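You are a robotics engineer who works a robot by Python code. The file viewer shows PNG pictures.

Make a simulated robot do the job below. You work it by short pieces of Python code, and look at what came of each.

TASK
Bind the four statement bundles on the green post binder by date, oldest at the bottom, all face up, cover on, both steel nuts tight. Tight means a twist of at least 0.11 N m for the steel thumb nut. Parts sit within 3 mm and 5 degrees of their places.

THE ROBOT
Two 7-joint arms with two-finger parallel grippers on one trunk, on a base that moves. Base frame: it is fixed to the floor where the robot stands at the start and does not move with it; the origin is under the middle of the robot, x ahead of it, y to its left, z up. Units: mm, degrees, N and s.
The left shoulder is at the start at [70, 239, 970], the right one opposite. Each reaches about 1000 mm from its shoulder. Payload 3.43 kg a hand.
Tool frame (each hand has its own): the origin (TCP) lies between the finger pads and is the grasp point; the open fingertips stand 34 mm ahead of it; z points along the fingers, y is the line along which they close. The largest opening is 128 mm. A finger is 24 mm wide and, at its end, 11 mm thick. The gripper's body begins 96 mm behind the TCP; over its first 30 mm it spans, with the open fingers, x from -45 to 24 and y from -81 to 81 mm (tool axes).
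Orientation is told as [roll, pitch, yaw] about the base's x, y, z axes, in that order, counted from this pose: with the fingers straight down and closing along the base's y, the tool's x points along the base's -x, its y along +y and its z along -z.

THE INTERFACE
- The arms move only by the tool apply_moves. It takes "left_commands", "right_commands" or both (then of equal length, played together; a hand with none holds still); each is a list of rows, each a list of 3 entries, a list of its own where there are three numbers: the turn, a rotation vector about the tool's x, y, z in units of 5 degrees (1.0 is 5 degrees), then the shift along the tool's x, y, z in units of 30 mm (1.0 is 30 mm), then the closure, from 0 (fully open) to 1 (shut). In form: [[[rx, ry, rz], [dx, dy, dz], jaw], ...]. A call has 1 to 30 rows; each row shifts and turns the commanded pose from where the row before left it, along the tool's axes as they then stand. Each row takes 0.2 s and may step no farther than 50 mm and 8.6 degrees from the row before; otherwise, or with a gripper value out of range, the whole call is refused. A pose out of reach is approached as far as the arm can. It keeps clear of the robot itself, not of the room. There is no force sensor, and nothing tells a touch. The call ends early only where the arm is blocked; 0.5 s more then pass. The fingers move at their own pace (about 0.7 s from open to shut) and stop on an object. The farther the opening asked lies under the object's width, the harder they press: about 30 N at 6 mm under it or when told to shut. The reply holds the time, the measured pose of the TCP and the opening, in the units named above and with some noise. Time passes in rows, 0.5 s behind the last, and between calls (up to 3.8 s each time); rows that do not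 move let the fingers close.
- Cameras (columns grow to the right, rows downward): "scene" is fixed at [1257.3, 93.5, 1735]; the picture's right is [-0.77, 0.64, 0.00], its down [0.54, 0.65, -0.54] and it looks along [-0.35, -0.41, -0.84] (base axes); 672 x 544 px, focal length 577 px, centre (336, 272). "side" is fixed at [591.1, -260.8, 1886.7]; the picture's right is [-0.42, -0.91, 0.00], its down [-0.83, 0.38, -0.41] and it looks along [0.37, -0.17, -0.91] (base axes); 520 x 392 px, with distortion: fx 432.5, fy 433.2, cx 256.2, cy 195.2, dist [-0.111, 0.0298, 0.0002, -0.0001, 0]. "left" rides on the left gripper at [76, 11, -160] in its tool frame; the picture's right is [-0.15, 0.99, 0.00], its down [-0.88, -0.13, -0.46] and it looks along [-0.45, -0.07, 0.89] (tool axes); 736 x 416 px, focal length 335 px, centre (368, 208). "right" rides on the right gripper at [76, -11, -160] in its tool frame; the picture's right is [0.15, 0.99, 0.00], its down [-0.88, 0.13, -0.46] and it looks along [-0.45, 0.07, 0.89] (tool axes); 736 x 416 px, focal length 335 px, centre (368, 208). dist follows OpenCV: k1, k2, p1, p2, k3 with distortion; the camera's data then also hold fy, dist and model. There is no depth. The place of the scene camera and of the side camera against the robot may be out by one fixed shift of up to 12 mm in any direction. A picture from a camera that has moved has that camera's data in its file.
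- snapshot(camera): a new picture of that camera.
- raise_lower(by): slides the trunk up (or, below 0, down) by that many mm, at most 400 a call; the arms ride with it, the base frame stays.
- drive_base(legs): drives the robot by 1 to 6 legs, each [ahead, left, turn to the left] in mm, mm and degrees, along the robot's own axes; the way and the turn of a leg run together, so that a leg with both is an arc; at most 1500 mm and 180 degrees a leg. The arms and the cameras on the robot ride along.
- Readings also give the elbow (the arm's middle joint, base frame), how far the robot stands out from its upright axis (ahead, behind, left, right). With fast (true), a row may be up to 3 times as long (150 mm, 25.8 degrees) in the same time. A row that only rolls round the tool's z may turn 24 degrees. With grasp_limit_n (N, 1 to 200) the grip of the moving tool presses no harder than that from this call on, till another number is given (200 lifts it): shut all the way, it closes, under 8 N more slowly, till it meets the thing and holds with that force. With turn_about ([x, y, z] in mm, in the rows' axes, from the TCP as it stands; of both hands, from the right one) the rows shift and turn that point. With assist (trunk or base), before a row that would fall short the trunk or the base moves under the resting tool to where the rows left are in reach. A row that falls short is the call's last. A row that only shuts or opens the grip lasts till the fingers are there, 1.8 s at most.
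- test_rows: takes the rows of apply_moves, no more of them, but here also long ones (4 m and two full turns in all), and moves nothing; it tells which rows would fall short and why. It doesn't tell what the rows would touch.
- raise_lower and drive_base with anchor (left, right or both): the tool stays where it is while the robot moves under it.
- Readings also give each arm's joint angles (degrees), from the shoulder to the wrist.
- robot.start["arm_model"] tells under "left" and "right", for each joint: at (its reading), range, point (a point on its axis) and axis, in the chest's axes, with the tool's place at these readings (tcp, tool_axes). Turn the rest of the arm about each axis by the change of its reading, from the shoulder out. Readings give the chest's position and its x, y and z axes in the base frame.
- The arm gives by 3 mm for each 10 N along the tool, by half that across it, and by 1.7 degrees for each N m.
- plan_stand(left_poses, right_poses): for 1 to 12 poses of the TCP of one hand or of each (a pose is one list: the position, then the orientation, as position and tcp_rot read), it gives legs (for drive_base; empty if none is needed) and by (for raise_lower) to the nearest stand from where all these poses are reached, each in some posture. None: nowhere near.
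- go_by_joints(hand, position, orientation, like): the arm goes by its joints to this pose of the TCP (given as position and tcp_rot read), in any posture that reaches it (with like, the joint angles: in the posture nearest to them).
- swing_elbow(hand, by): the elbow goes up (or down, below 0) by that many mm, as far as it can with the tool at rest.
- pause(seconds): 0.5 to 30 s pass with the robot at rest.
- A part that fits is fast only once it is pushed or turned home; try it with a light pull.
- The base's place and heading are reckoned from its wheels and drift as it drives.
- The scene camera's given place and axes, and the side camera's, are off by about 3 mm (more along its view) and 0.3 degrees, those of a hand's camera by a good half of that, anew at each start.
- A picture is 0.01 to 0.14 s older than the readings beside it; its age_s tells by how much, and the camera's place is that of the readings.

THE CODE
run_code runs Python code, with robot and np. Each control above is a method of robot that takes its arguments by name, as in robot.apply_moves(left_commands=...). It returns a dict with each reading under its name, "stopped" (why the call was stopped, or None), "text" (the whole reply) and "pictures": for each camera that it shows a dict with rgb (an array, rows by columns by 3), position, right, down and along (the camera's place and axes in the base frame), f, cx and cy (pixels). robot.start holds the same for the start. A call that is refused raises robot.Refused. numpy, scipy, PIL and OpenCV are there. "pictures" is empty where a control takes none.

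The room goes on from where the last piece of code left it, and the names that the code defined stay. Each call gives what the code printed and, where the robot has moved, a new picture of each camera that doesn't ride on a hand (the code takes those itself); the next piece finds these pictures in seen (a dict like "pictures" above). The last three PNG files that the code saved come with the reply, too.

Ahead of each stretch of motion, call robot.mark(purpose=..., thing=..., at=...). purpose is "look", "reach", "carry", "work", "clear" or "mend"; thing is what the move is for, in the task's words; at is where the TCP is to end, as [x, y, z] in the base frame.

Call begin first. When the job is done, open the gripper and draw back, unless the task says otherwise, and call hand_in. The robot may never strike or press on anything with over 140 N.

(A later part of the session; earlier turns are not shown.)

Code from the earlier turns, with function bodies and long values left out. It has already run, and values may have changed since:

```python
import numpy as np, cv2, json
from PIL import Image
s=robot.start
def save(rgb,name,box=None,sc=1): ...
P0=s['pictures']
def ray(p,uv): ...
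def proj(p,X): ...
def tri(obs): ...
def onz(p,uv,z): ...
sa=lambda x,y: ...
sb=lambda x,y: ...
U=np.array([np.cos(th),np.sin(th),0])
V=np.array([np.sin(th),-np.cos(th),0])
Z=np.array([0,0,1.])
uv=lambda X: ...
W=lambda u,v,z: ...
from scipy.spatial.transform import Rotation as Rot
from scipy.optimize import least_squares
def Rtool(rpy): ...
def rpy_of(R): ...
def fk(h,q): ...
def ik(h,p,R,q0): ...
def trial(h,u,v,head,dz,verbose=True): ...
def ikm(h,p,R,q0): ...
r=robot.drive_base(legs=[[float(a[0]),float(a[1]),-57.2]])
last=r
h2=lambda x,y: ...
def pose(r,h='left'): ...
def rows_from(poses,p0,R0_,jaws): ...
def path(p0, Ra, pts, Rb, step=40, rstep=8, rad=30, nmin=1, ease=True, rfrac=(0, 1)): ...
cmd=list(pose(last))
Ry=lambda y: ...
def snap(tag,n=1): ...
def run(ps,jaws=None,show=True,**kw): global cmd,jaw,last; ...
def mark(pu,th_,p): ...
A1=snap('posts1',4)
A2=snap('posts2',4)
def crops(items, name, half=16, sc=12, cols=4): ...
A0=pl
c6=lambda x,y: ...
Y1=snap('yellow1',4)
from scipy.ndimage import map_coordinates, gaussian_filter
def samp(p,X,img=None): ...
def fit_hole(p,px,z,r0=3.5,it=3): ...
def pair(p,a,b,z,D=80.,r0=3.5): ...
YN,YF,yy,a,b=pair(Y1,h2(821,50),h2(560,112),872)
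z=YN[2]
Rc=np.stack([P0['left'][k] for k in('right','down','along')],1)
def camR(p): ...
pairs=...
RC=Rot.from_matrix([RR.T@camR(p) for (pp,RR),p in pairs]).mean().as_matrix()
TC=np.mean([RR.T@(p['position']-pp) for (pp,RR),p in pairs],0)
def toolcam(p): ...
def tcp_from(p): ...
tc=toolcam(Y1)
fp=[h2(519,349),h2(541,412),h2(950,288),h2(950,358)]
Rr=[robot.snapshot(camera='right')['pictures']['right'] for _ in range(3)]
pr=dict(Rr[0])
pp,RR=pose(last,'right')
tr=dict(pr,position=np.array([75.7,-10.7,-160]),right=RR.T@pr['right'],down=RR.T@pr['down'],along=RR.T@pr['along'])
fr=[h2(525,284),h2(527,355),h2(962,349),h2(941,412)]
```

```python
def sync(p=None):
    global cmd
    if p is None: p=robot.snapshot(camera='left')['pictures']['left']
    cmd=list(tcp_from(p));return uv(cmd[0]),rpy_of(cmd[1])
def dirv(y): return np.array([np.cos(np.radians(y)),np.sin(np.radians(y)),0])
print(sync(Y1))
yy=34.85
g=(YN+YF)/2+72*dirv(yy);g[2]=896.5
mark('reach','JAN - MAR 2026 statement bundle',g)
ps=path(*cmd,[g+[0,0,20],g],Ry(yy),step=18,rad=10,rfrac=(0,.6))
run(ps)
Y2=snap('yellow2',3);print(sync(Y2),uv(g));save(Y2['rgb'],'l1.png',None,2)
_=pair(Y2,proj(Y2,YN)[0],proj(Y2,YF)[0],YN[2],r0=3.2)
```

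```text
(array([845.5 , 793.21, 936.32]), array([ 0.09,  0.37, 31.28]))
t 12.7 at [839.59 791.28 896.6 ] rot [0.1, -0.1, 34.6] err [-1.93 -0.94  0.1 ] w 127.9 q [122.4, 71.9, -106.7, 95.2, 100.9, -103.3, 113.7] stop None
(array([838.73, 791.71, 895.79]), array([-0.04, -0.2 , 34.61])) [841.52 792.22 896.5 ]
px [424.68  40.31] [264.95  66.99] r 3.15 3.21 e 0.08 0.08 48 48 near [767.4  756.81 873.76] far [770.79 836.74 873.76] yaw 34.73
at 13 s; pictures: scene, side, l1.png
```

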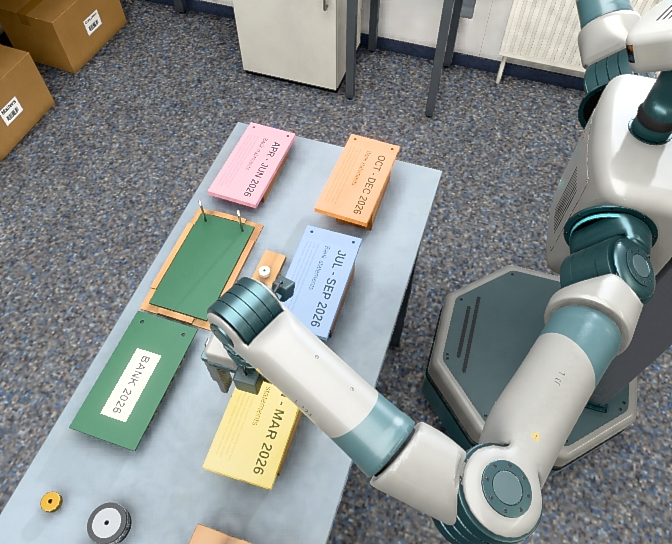

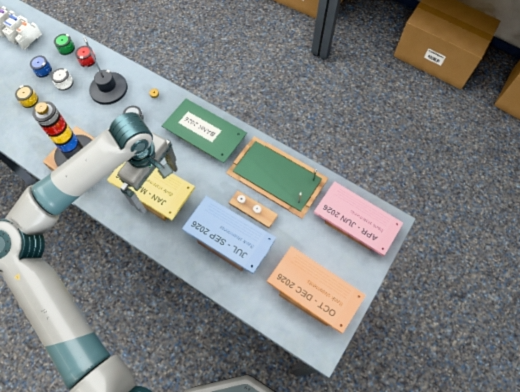

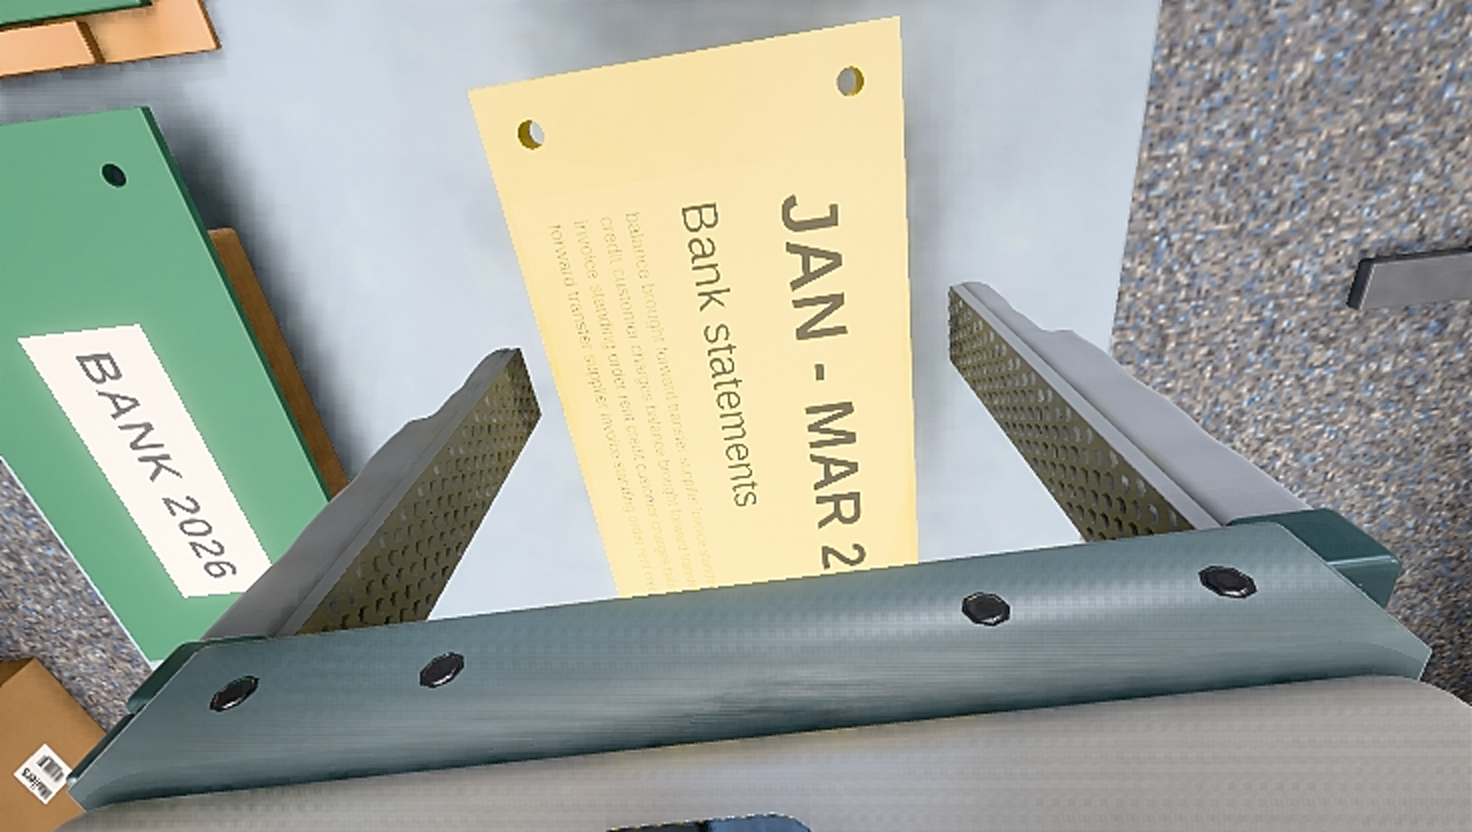

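```python
print(uv(Y1['position']),uv(Y2['position']),Y2['age_s'])
prev=None
for i in range(4):
    rr=robot.snapshot(camera='left');p=rr['pictures']['left']
    print(uv(p['position']),p['age_s'],rr['taken'],None if prev is None else np.abs(p['rgb'].astype(int)-prev).mean());prev=p['rgb']
_=pair(p,proj(p,YN)[0],proj(p,YF)[0],YN[2],r0=3.2)
print(tcp_from(p)[0]@np.c_[U,V,Z],rpy_of(tcp_from(p)[1]))
```

```text
[ 771.05  781.43 1096.7 ] [ 762.12  783.95 1055.4 ] 0.07
[ 762.12  783.95 1055.4 ] 0.07  None
[ 762.12  783.95 1055.4 ] 0.07  8.1372347930602
[ 762.12  783.95 1055.4 ] 0.07  6.0813050881410255
[ 762.12  783.95 1055.4 ] 0.07  6.299411667363434
px [424.69  40.31] [264.93  67.  ] r 3.15 3.21 e 0.08 0.09 48 48 near [767.4  756.81 873.8 ] far [770.79 836.74 873.8 ] yaw 34.73
[838.73 791.71 895.79] [-0.04 -0.2  34.61]
at 13 s; pictures: none, as the robot has not moved
```

```python
# commanded pose persists between calls: keep my own tally of it (with its fixed offset removed)
cmd=[W(839.0,791.8,895.9),Rtool([0,-0.15,34.6])]
run([tuple(cmd)],[1.0])
Y3=snap('yellow3',4);save(Y3['rgb'],'l1.png',None,2)
t3=toolcam(Y3)
def pairT(p,a,b,z,r0=3.2):
    # holes in the tool frame
    t=toolcam(p)
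    for _ in range(2):
        a,ra,ea,na=fit_hole(t,a,z,r0);b,rb,eb,nb=fit_hole(t,b,z,r0)
        d=np.linalg.norm(onz(t,a,z)-onz(t,b,z));z=TC[2]+(z-TC[2])*80/d
    A,B=onz(t,a,z),onz(t,b,z)
    print('px',a,b,'r %.2f %.2f e %.2f %.2f'%(ra,rb,ea,eb),'tool near',A,'far',B)
    return A,B,a,b
hN,hF,a,b=pairT(Y3,(424.7,40.3),(265,67),22)
```

```text
t 13.7 at [839.68 791.33 897.  ] rot [0.2, -0.1, 34.6] err [ 0.68 -0.47  1.1 ] w 104.2 q [122.4, 71.9, -106.6, 95.1, 100.9, -103.3, 113.6] stop None
px [428.    40.53] [268.5   66.68] r 3.10 3.15 e 0.07 0.07 tool near [69.59 39.42 22.3 ] far [ 69.63 -40.58  22.3 ]
at 14 s; pictures: scene, side, l1.png
```

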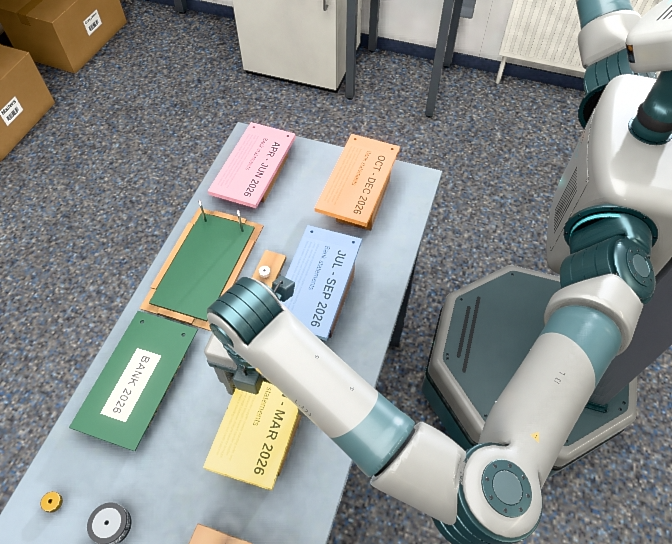

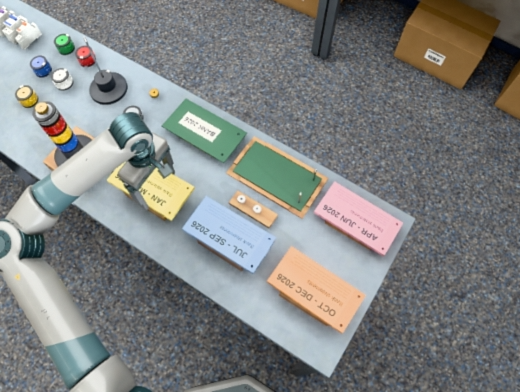

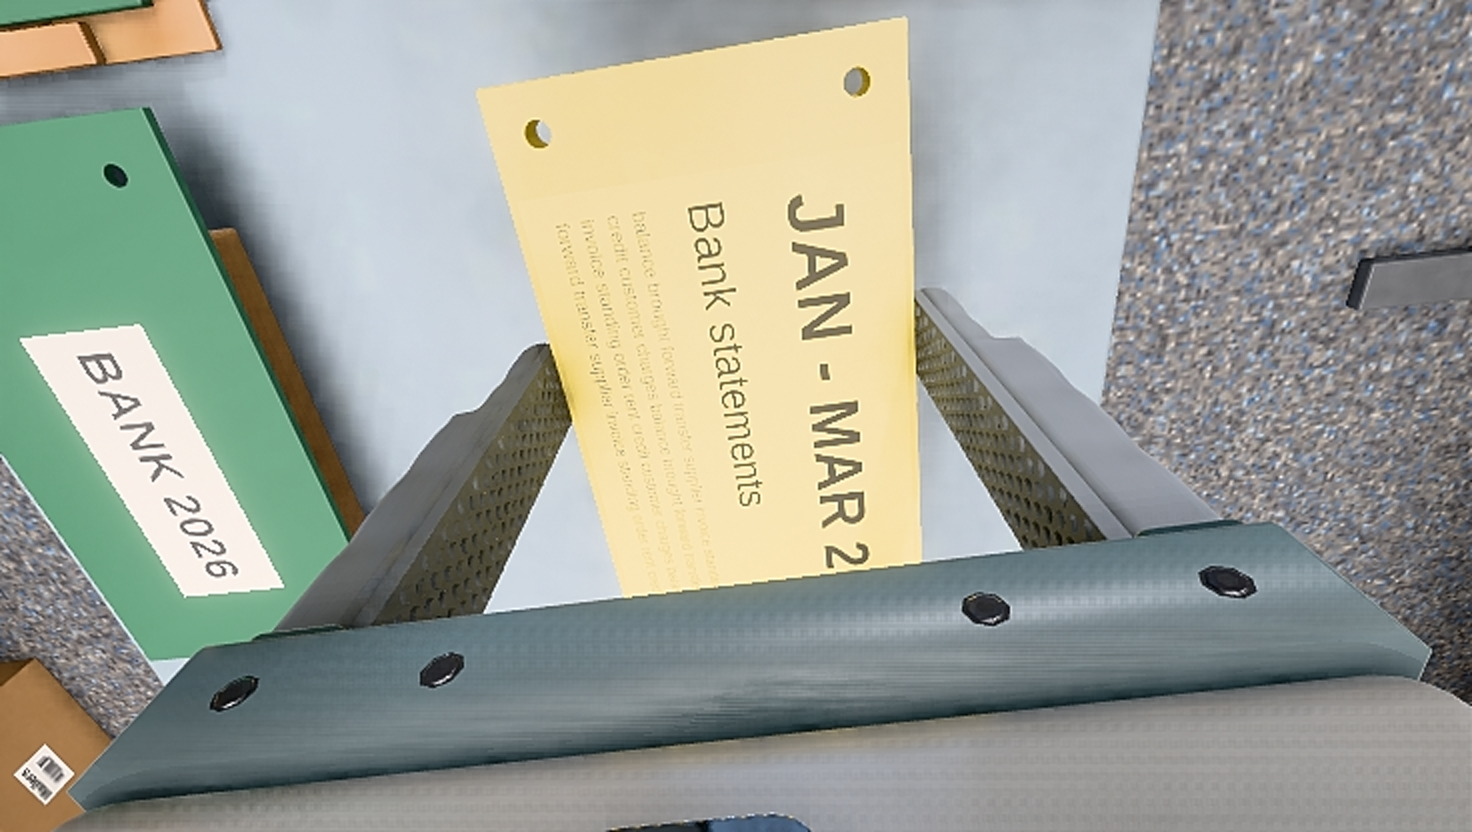

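```python
def rect(p,z,xr,yr,res=0.1):
    xs=np.arange(xr[1],xr[0],-res);ys=np.arange(yr[0],yr[1],res)
    X=np.stack(np.broadcast_arrays(xs[:,None],ys[None,:],z+0*ys[None,:]),-1)
    return samp(toolcam(p),X).astype(np.uint8)
ims=[]
for p,off in ((Y2,11.85),(Y3,0)):
    ims.append(np.hstack([rect(p,34,(-18,18),(-76-off,-46-off),.05),rect(p,34,(-18,18),(46+off,76+off),.05)]))
im=np.vstack(ims).copy()
for k in range(0,1200,100): im[:,k]=im[:,k]//2
Image.fromarray(im).save('c.png')
```

```text
at 14 s; pictures: c.png
```

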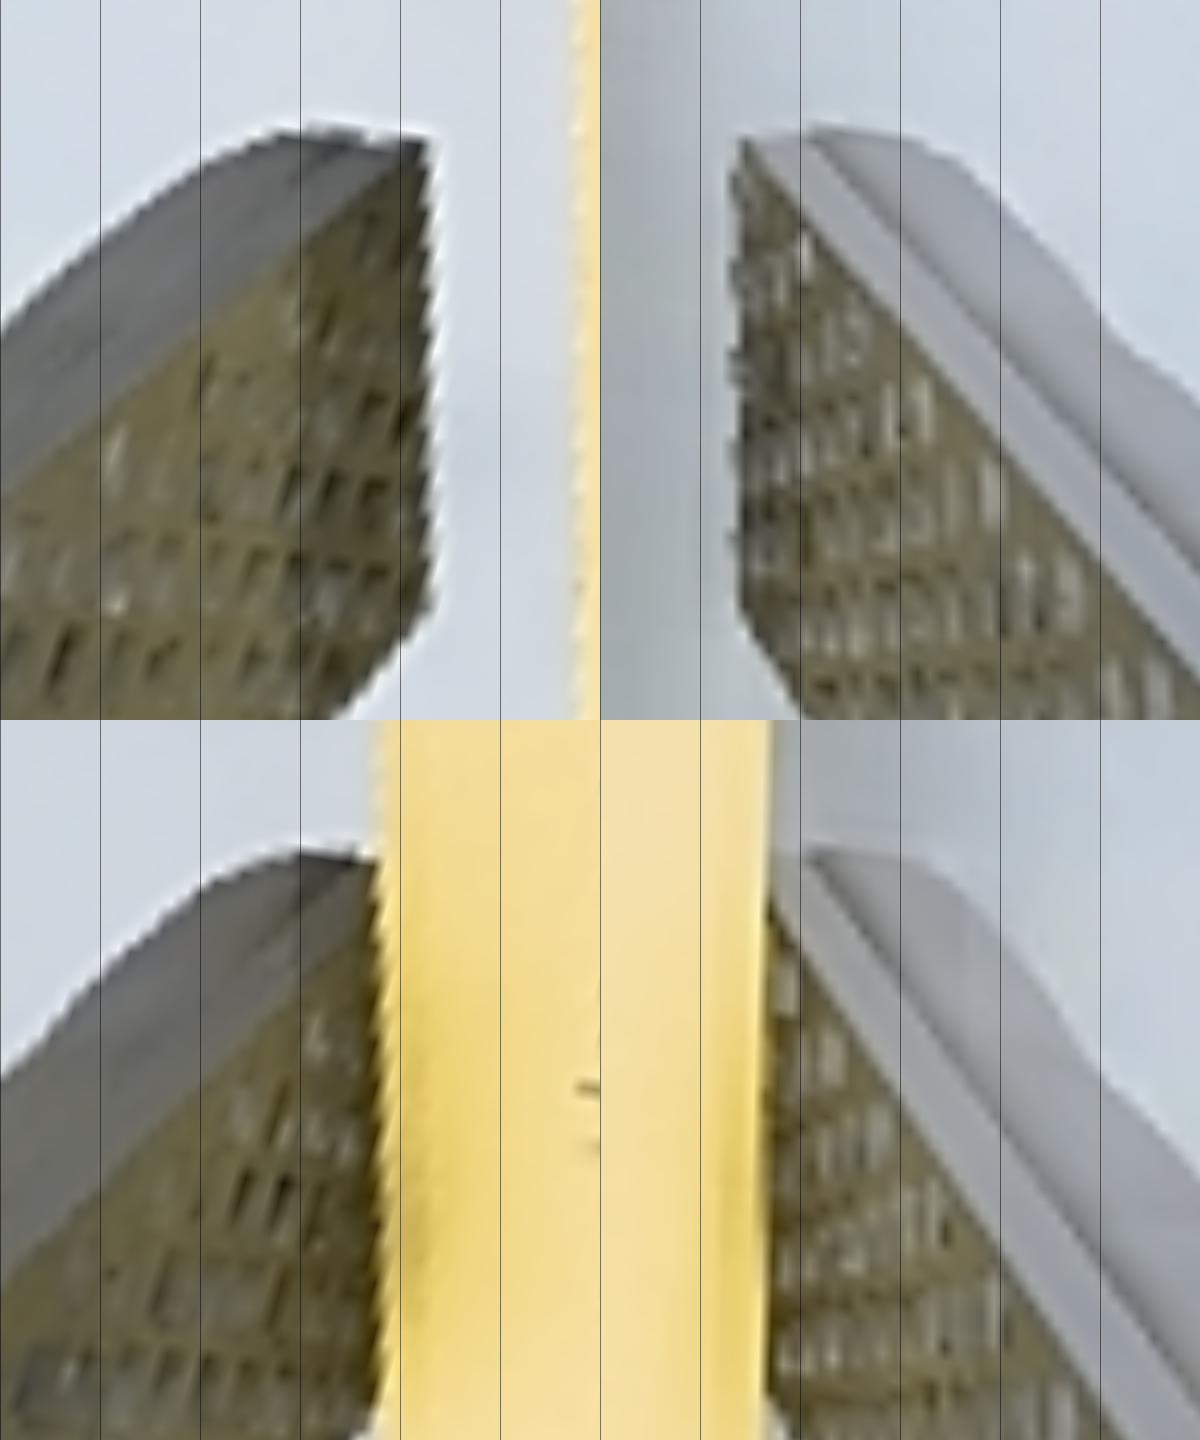

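```python
PN,PF=W(520.3,984.3,875.3),W(520.9,1064.2,875.3);PY=32.68
def place_pose(hN,hF,z,back=0.):
    d=hF-hN;e=np.degrees(np.arctan2(d[0],-d[1]))   # holes' turn in the tool frame
    best=None
    for y in (PY+e,PY-e):
        R=Ry(y);dd=R@d;err=abs(np.degrees(np.arctan2(dd[1],dd[0]))+90-PY)
        if best is None or err<best[0]:best=(err,y)
    R=Ry(best[1]);p=(PN+PF)/2-R@((hN+hF)/2)+back*dirv(PY);p[2]=z
    return p,R
p,R=place_pose(hN,hF,913,17)
print(uv(p),rpy_of(R))
mark('carry','JAN - MAR 2026 statement bundle',place_pose(hN,hF,843)[0])
ps=path(*cmd,[cmd[0]+[0,0,36],p+[0,0,14]+40*U-25*V,p],R,step=32,rad=30,rfrac=(.15,.9))
run(ps)
B1=snap('y_pre',4);save(B1['rgb'],'l1.png',None,2)
hN,hF,a,b=pairT(B1,a,b,22.3)
print(uv(tcp_from(B1)[0]),rpy_of(tcp_from(B1)[1]))
crops([(B1,q) for q in proj(B1,[PN,PF])],'c.png',half=20,sc=14,cols=2)
```

```text
[ 607.21 1023.06  913.  ] [ 0.    0.   32.71]
t 17.6 at [ 607.8  1023.21  912.8 ] rot [0.0, -0.2, 32.7] err [ 0.59  0.15 -0.2 ] w 104.2 q [111.5, 29.0, -105.4, 56.6, 107.9, -96.4, 114.9] stop None
px [427.98  40.63] [268.5   66.66] r 3.16 3.22 e 0.07 0.07 tool near [69.55 39.42 22.33] far [ 69.64 -40.58  22.33]
[ 606.09 1023.8   913.61] [-0.08 -0.14 32.77]
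at 18 s; pictures: scene, side, l1.png, c.png
```

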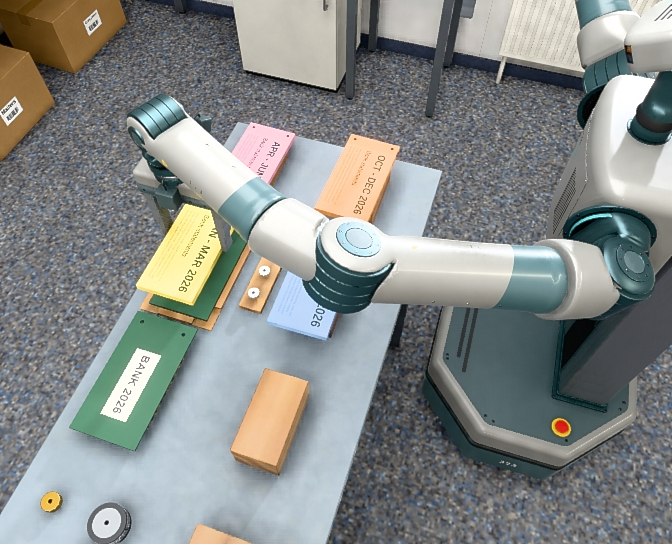

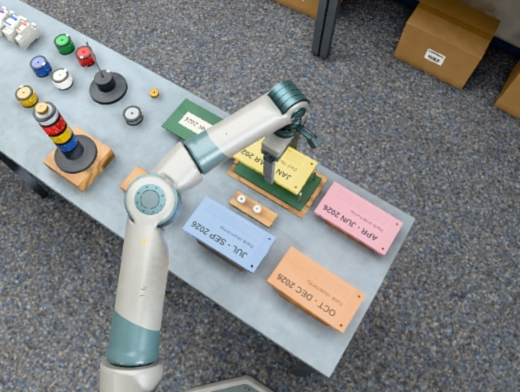

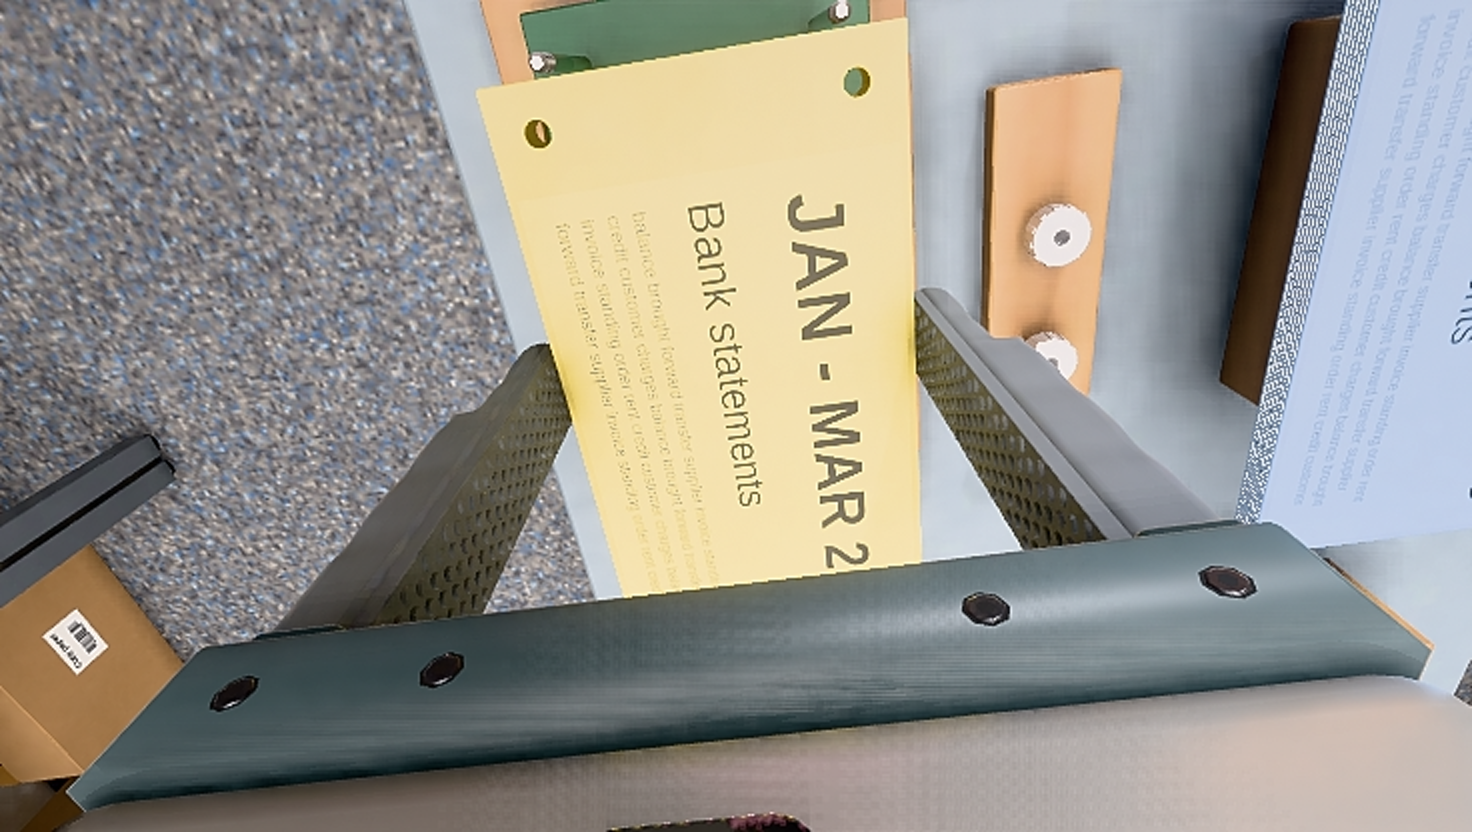

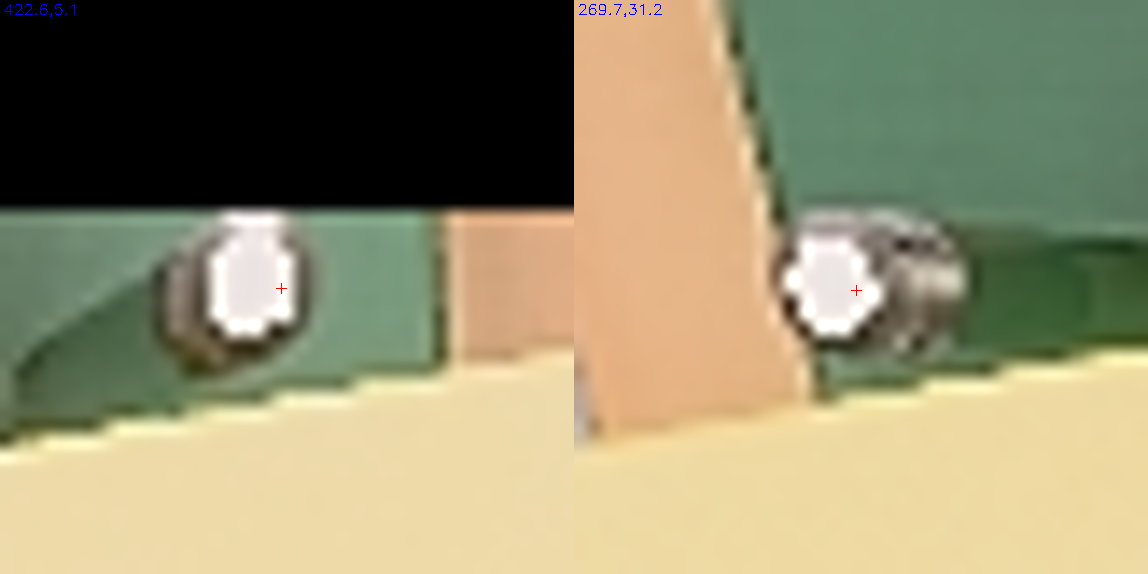

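```python
def tipsT(p,a,b):
    t=toolcam(p);z=38.
    d=np.linalg.norm(onz(t,a,z)-onz(t,b,z));z=TC[2]+(z-TC[2])*80/d
    return onz(t,a,z),onz(t,b,z)
def correction(tN,tF,hN,hF):
    # turn (deg about tool z) and shift (tool xy) that bring the holes under the tips
    an=lambda d:np.degrees(np.arctan2(d[1],d[0]))
    w=an(tN-tF)-an(hN-hF);Rz=Rot.from_euler('z',w,degrees=True).as_matrix()
    d=(tN+tF)/2-Rz@((hN+hF)/2)
    return w,d,Rz
tN,tF=tipsT(B1,(420.45,4.75),(267.9,30.9));print(tN,tF)
w,d,Rz=correction(tN,tF,hN,hF);print(w,d)
nut_px=fit_hole(B1,h2(1062,237),827.5,r0=2.6);print(nut_px,uv(onz(B1,nut_px[0],827.5)))
nutT=onz(toolcam(B1),nut_px[0],tN[2]+47.8);print('nut tool',nutT)
gap=d[2]-9.5;print('gap',gap)
p=cmd[0]+cmd[1]@np.array([d[0],d[1],gap-3.0]);R=cmd[1]@Rz
run(path(*cmd,[p],R,step=12))
B2=snap('y_over',4);save(B2['rgb'],'l1.png',None,2)
dd=np.array([d[0],d[1],gap-3.0])
exp=Rz.T@(nutT-dd);q=fit_hole(B2,proj(toolcam(B2),exp)[0],827.5,r0=2.6);print(q,'nut expected',exp,'seen',onz(toolcam(B2),q[0],exp[2]))
crops([(B2,x) for x in proj(toolcam(B2),[hN+[0,0,12.5],hF+[0,0,12.5]])],'c.png',half=12,sc=24,cols=2)
```

```text
[85.89 39.32 38.85] [ 85.93 -40.68  38.85]
-0.04133074123484448 [16.32 -0.04 16.52]
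(array([530.53, 118.35]), np.float64(2.6165060758239482), np.float64(0.18881469080656307), 48) [599.34 904.37 827.5 ]
nut tool [  5.78 119.92  86.65]
gap 7.0198979221636115
t 18.6 at [ 590.99 1023.59  910.9 ] rot [0.0, -0.2, 32.7] err [0.1  0.37 1.92] w 104.2 q [111.2, 28.2, -104.9, 57.6, 107.8, -96.0, 116.7] stop None
(array([531.01, 140.26]), np.float64(2.467758825296144), np.float64(0.23671191829236785), 48) nut expected [-10.62 119.96  82.63] seen [ -9.42 119.63  82.63]
at 19 s; pictures: scene, side, l1.png, c.png
```

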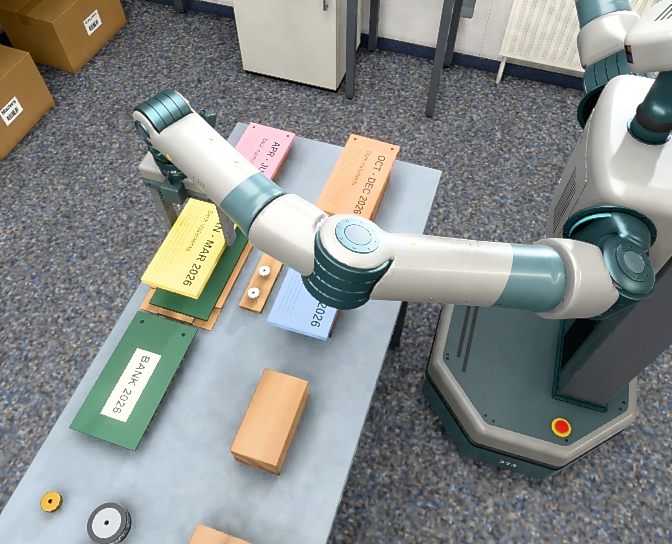

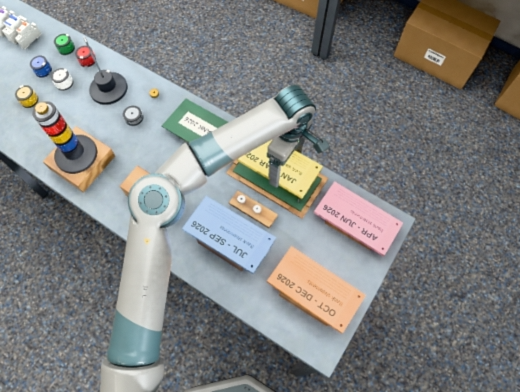

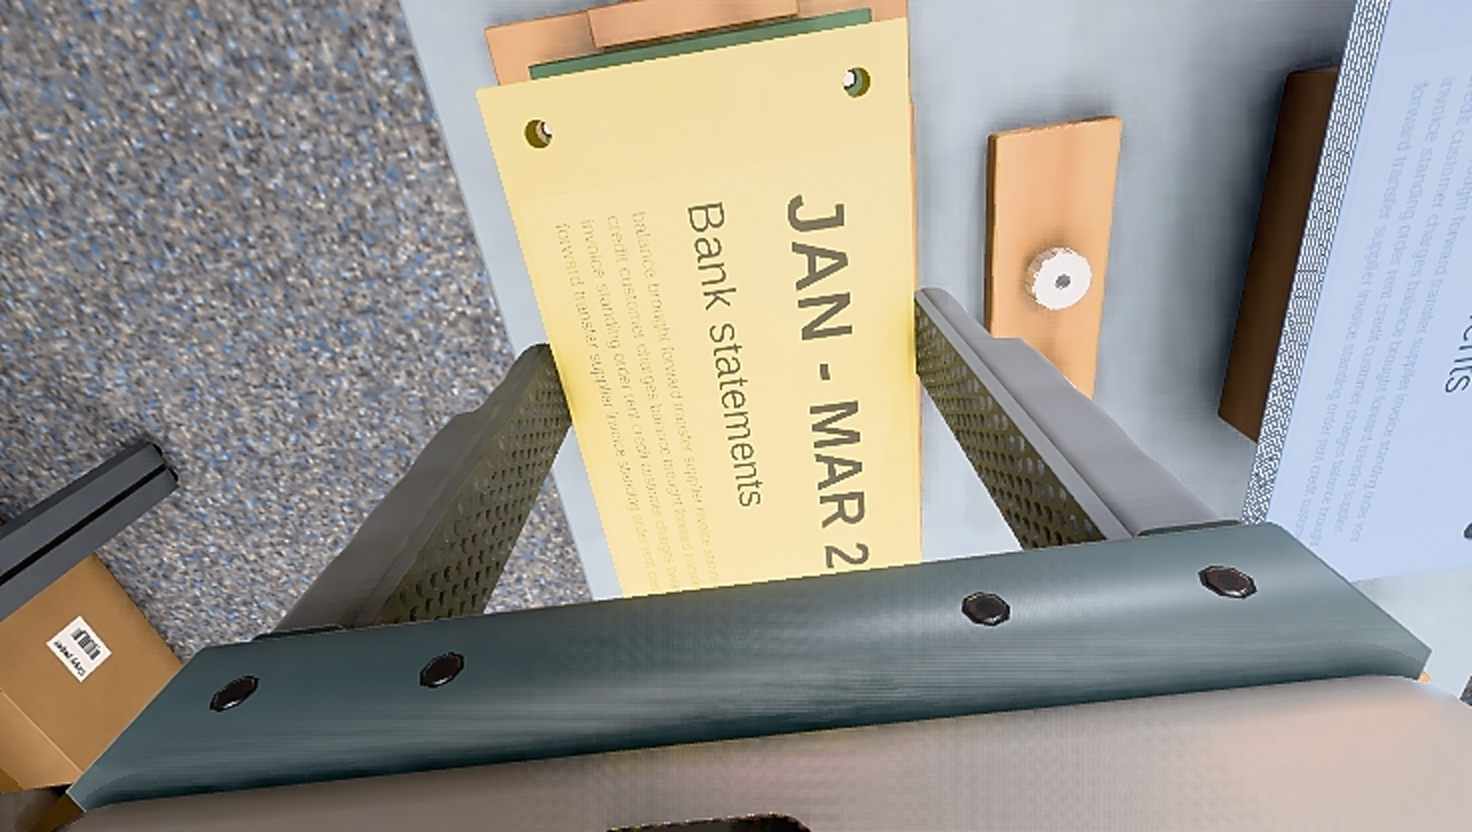

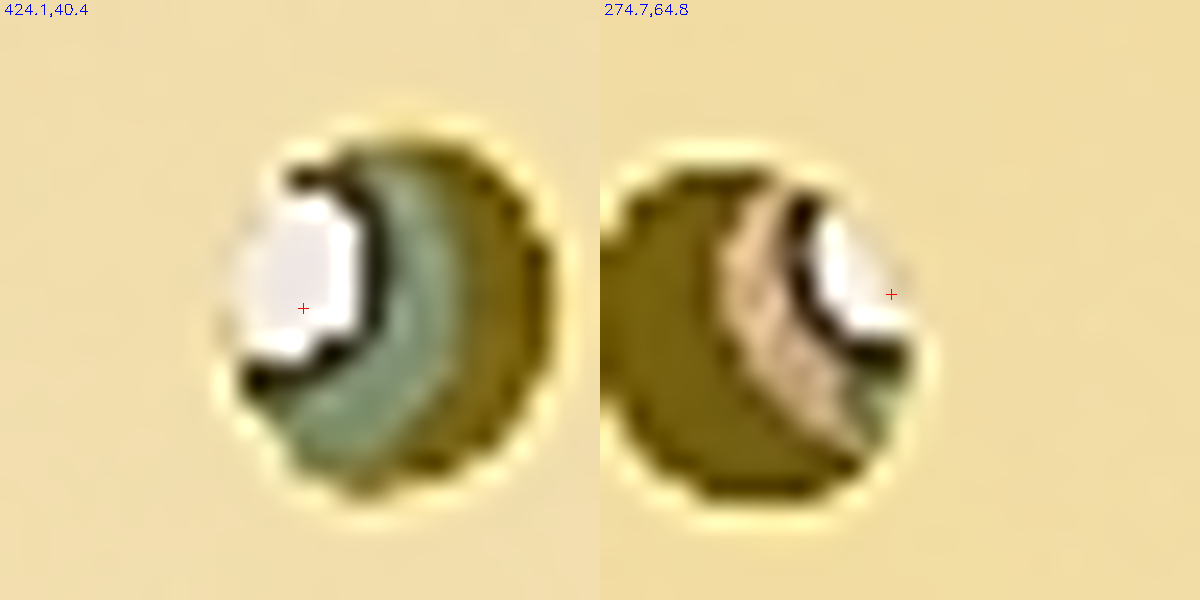

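```python
B3=snap('y_over2',4);print(uv(tcp_from(B2)[0]),uv(tcp_from(B3)[0]))
q=fit_hole(B3,proj(toolcam(B3),exp)[0],827.5,r0=2.6);print(q,'nut expected',exp,'seen',onz(toolcam(B3),q[0],exp[2]))
def thru(p,hN,hF,dz,name='c.png',rt=1.7,rh=3.2,thick=9.5):
    t=toolcam(p);tiles=[];an=np.linspace(0,2*np.pi,60)
    circ=np.stack([np.cos(an),np.sin(an),0*an],1)
    for h in (hF,hN):
        im=rect(p,h[2]+dz,(h[0]-7,h[0]+7),(h[1]-7,h[1]+7),0.025).copy()
        cv2.circle(im,(280,280),int(rt/0.025),(255,0,0),1);cv2.drawMarker(im,(280,280),(255,0,0),cv2.MARKER_CROSS,14,1)
        tiles.append(im)
    Image.fromarray(np.hstack(tiles)).save(name)
thru(B3,hN,hF,13.5)
```

```text
[ 590.3  1023.75  910.59] [ 590.3  1023.75  910.59]
(array([530.99, 140.25]), np.float64(2.4679676516726006), np.float64(0.23926057224491065), 48) nut expected [-10.62 119.96  82.63] seen [ -9.42 119.62  82.63]
at 19 s; pictures: c.png
```

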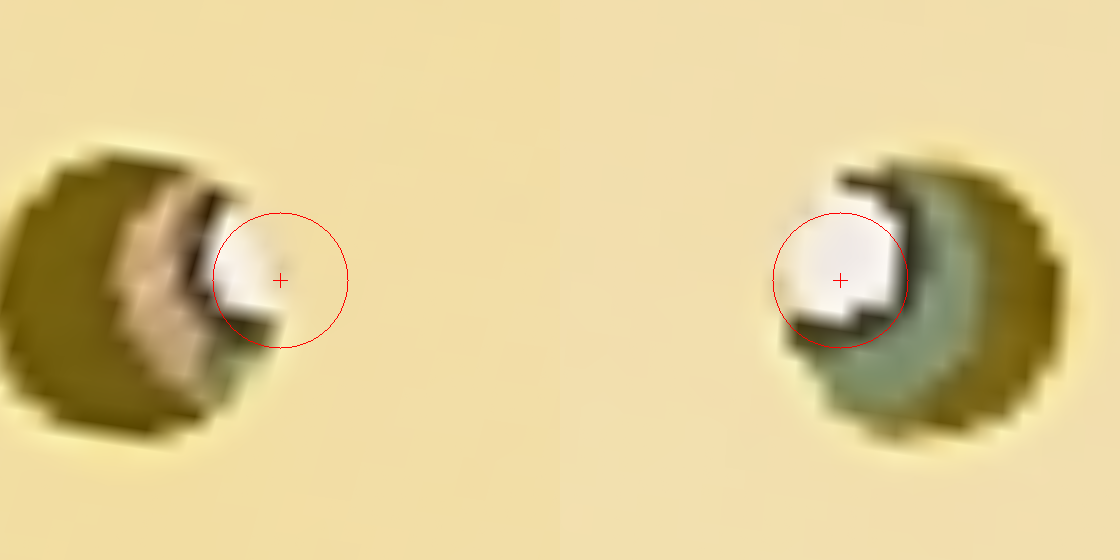

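```python
def rel(dx,dy,dz,base=None):
    b=cmd if base is None else base
    return (b[0]+b[1]@np.array([dx,dy,0.])-dz*Z,b[1])
run([rel(0.8,-0.2,1.0),rel(0.8,-0.2,3.5),rel(0.8,-0.2,7),rel(0.8,-0.2,11)])
B4=snap('y_in',4);save(B4['rgb'],'l1.png',None,2)
hN2,hF2,a,b=pairT(B4,a,b,22.3)
thru(B4,hN,hF,3)
```

```text
t 20.0 at [ 591.2  1024.19  898.  ] rot [0.0, -0.2, 32.7] err [1.11 0.76 0.02] w 104.2 q [110.3, 28.7, -104.9, 58.7, 107.4, -95.1, 117.3] stop None
px [427.93  40.72] [268.59  66.65] r 3.18 3.23 e 0.09 0.08 tool near [69.51 39.42 22.48] far [ 69.63 -40.58  22.48]
at 20 s; pictures: scene, side, l1.png, c.png
```

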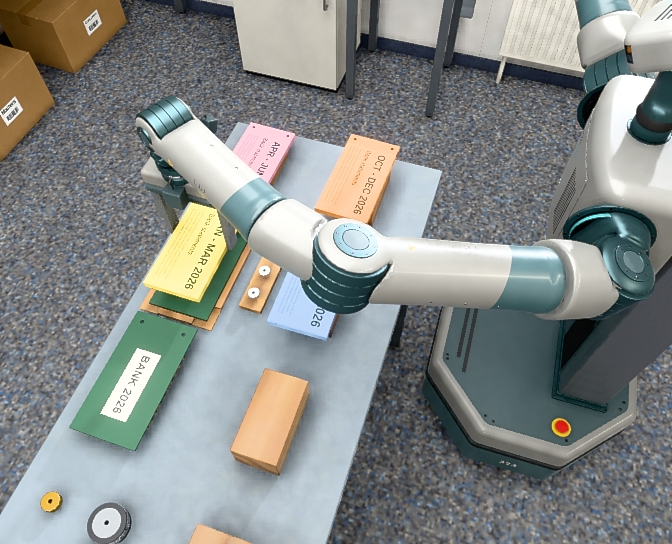

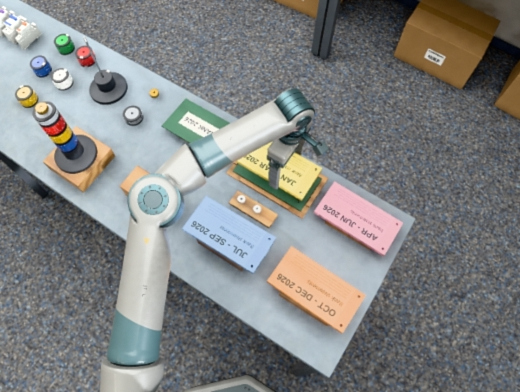

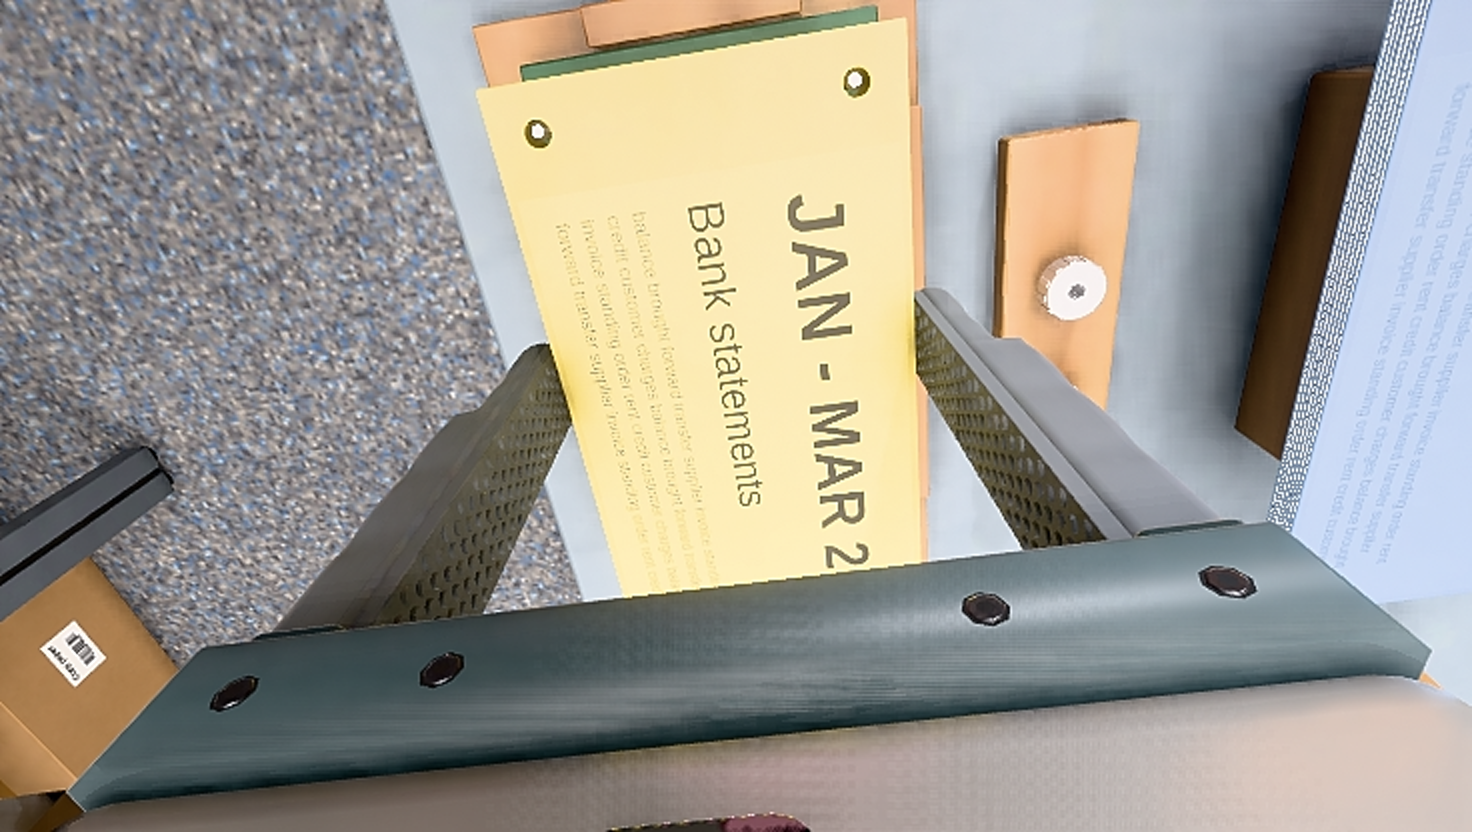

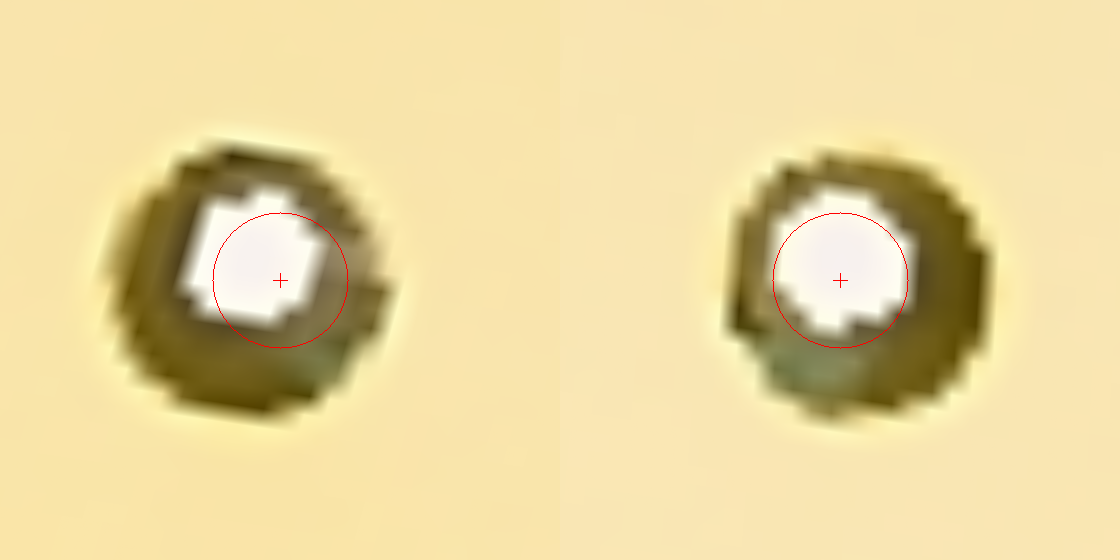

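```python
run([rel(0.5,-0.2,z) for z in (6,17,29,40,49,54)])
B5=snap('y_down',4);save(B5['rgb'],'l1.png',None,2)
t5=toolcam(B5)
crops([(B5,(428,40)),(B5,(268,66))],'c.png',half=35,sc=9,cols=2)
for q in [(239,45),(453,8)]: print(onz(t5,q,22.4))
```

```text
t 21.4 at [ 591.14 1023.92  845.8 ] rot [0.1, -0.2, 32.7] err [1.55 0.28 1.82] w 104.2 q [106.6, 30.1, -105.7, 62.3, 105.7, -90.3, 119.1] stop None
[ 81.25 -52.12  22.4 ]
[81.5  51.92 22.4 ]
at 21 s; pictures: scene, side, l1.png, c.png
```

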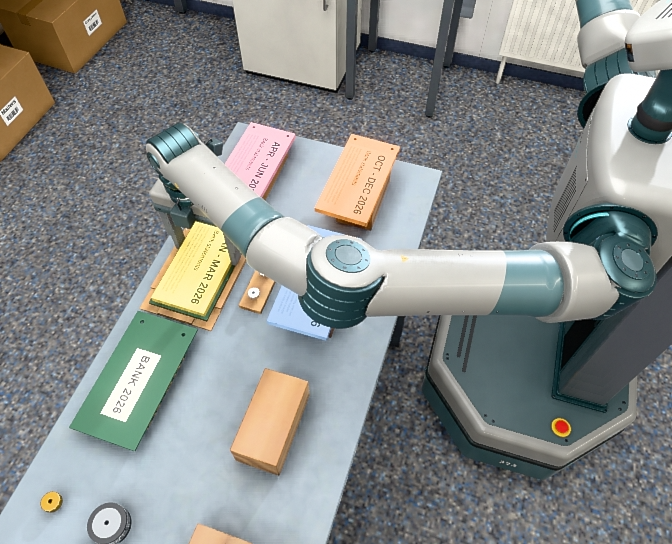

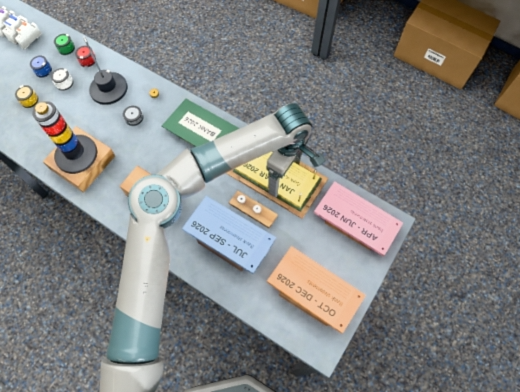

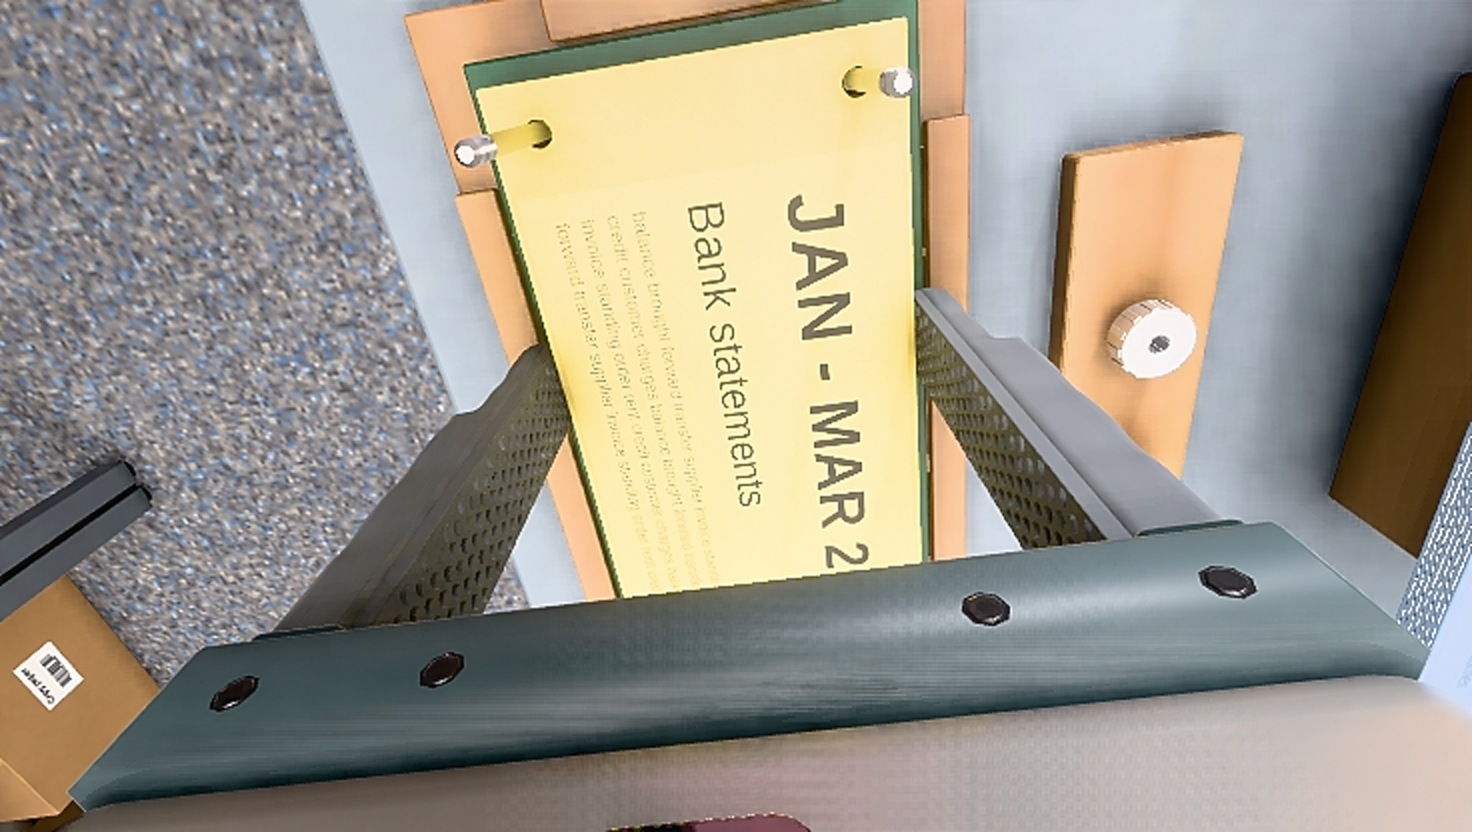

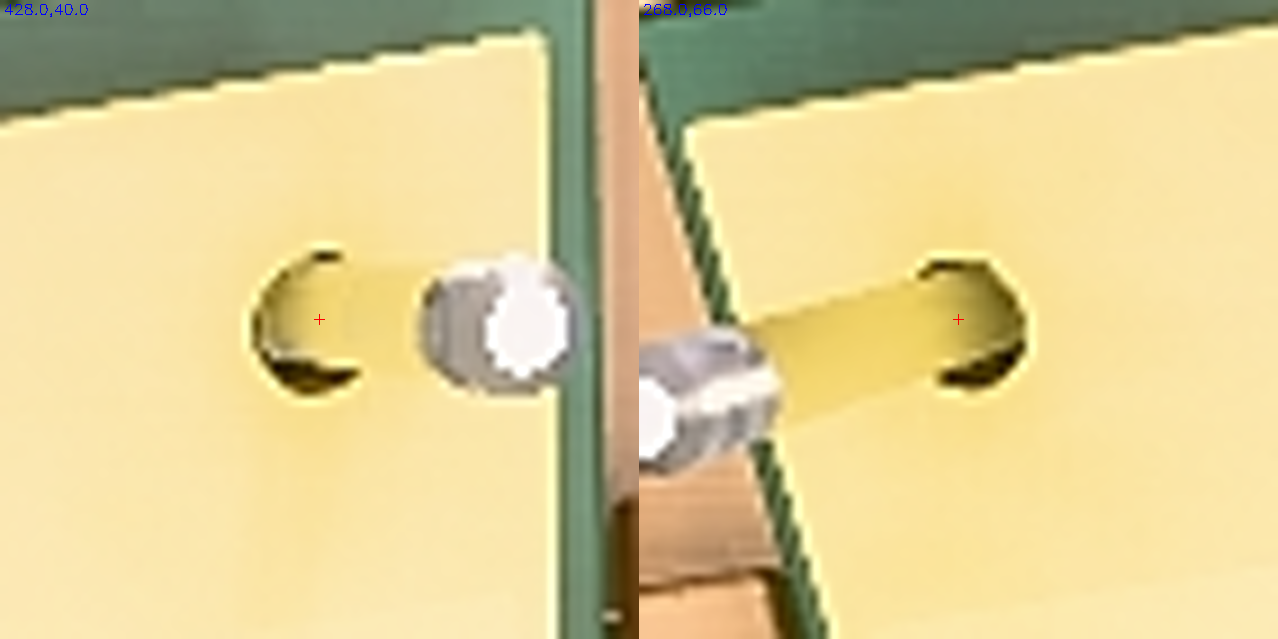

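```python
tN5,tF5=tipsT(B5,(450.9,40.9),(233.0,76.3));print(tN5,tF5)
def edge_fit(p,P,Q,half=2.5,n=40,world=False):
    # finds the strongest colour step across the segment P-Q (3D, same z), returns the points
    t=p if world else toolcam(p);P,Q=np.array(P,float),np.array(Q,float);d=(Q-P)/np.linalg.norm(Q-P);nn=np.array([-d[1],d[0],0])
    ss=np.arange(-half,half,0.05);C=P+np.linspace(0,1,n)[:,None]*(Q-P)
    col=samp(t,C[:,None]+ss[None,:,None]*nn)
    g=np.linalg.norm(np.gradient(gaussian_filter(col,(0,5,0)),axis=1),axis=2)
    return C+ss[g.argmax(1)][:,None]*nn
for z in (33,35,37):
    print(z,onz(t5,h2(465,66),z),onz(t5,h2(917,3),z),onz(t5,h2(925,555),z),onz(t5,h2(613,590),z))
for z in (100,102,104): print(z,onz(toolcam(B1),h2(521,15),z))
for z in (86,88,90): print(z,onz(toolcam(B4),h2(521,67),z),onz(toolcam(B4),h2(877,7),z))
print(tipsT(B4,proj(toolcam(B4),hN+[.55,.1,3])[0],proj(toolcam(B4),hF+[.55,-.75,3])[0]))
```

```text
[ 69.94  39.57 -27.54] [ 70.04 -40.43 -27.54]
33 [ 87.49 -57.37  33.  ] [84.33 56.97 33.  ] [-87.71  55.4   33.  ] [-87.03 -59.92  33.  ]
35 [ 87.62 -58.08  35.  ] [84.42 57.45 35.  ] [-89.41  55.86  35.  ] [-88.72 -60.65  35.  ]
37 [ 87.74 -58.79  37.  ] [84.51 57.93 37.  ] [-91.1   56.32  37.  ] [-90.4  -61.38  37.  ]
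100 [103.34 -57.6  100.  ]
102 [103.55 -58.13 102.  ]
104 [103.77 -58.65 104.  ]
86 [ 87.78 -58.17  86.  ] [87.48 57.23 86.  ]
88 [ 87.88 -58.73  88.  ] [87.57 57.61 88.  ]
90 [ 87.98 -59.29  90.  ] [87.67 57.99 90.  ]
(array([70.16, 39.21, 23.38]), array([ 70.25, -40.79,  23.38]))
at 21 s; pictures: none, as the robot has not moved
```

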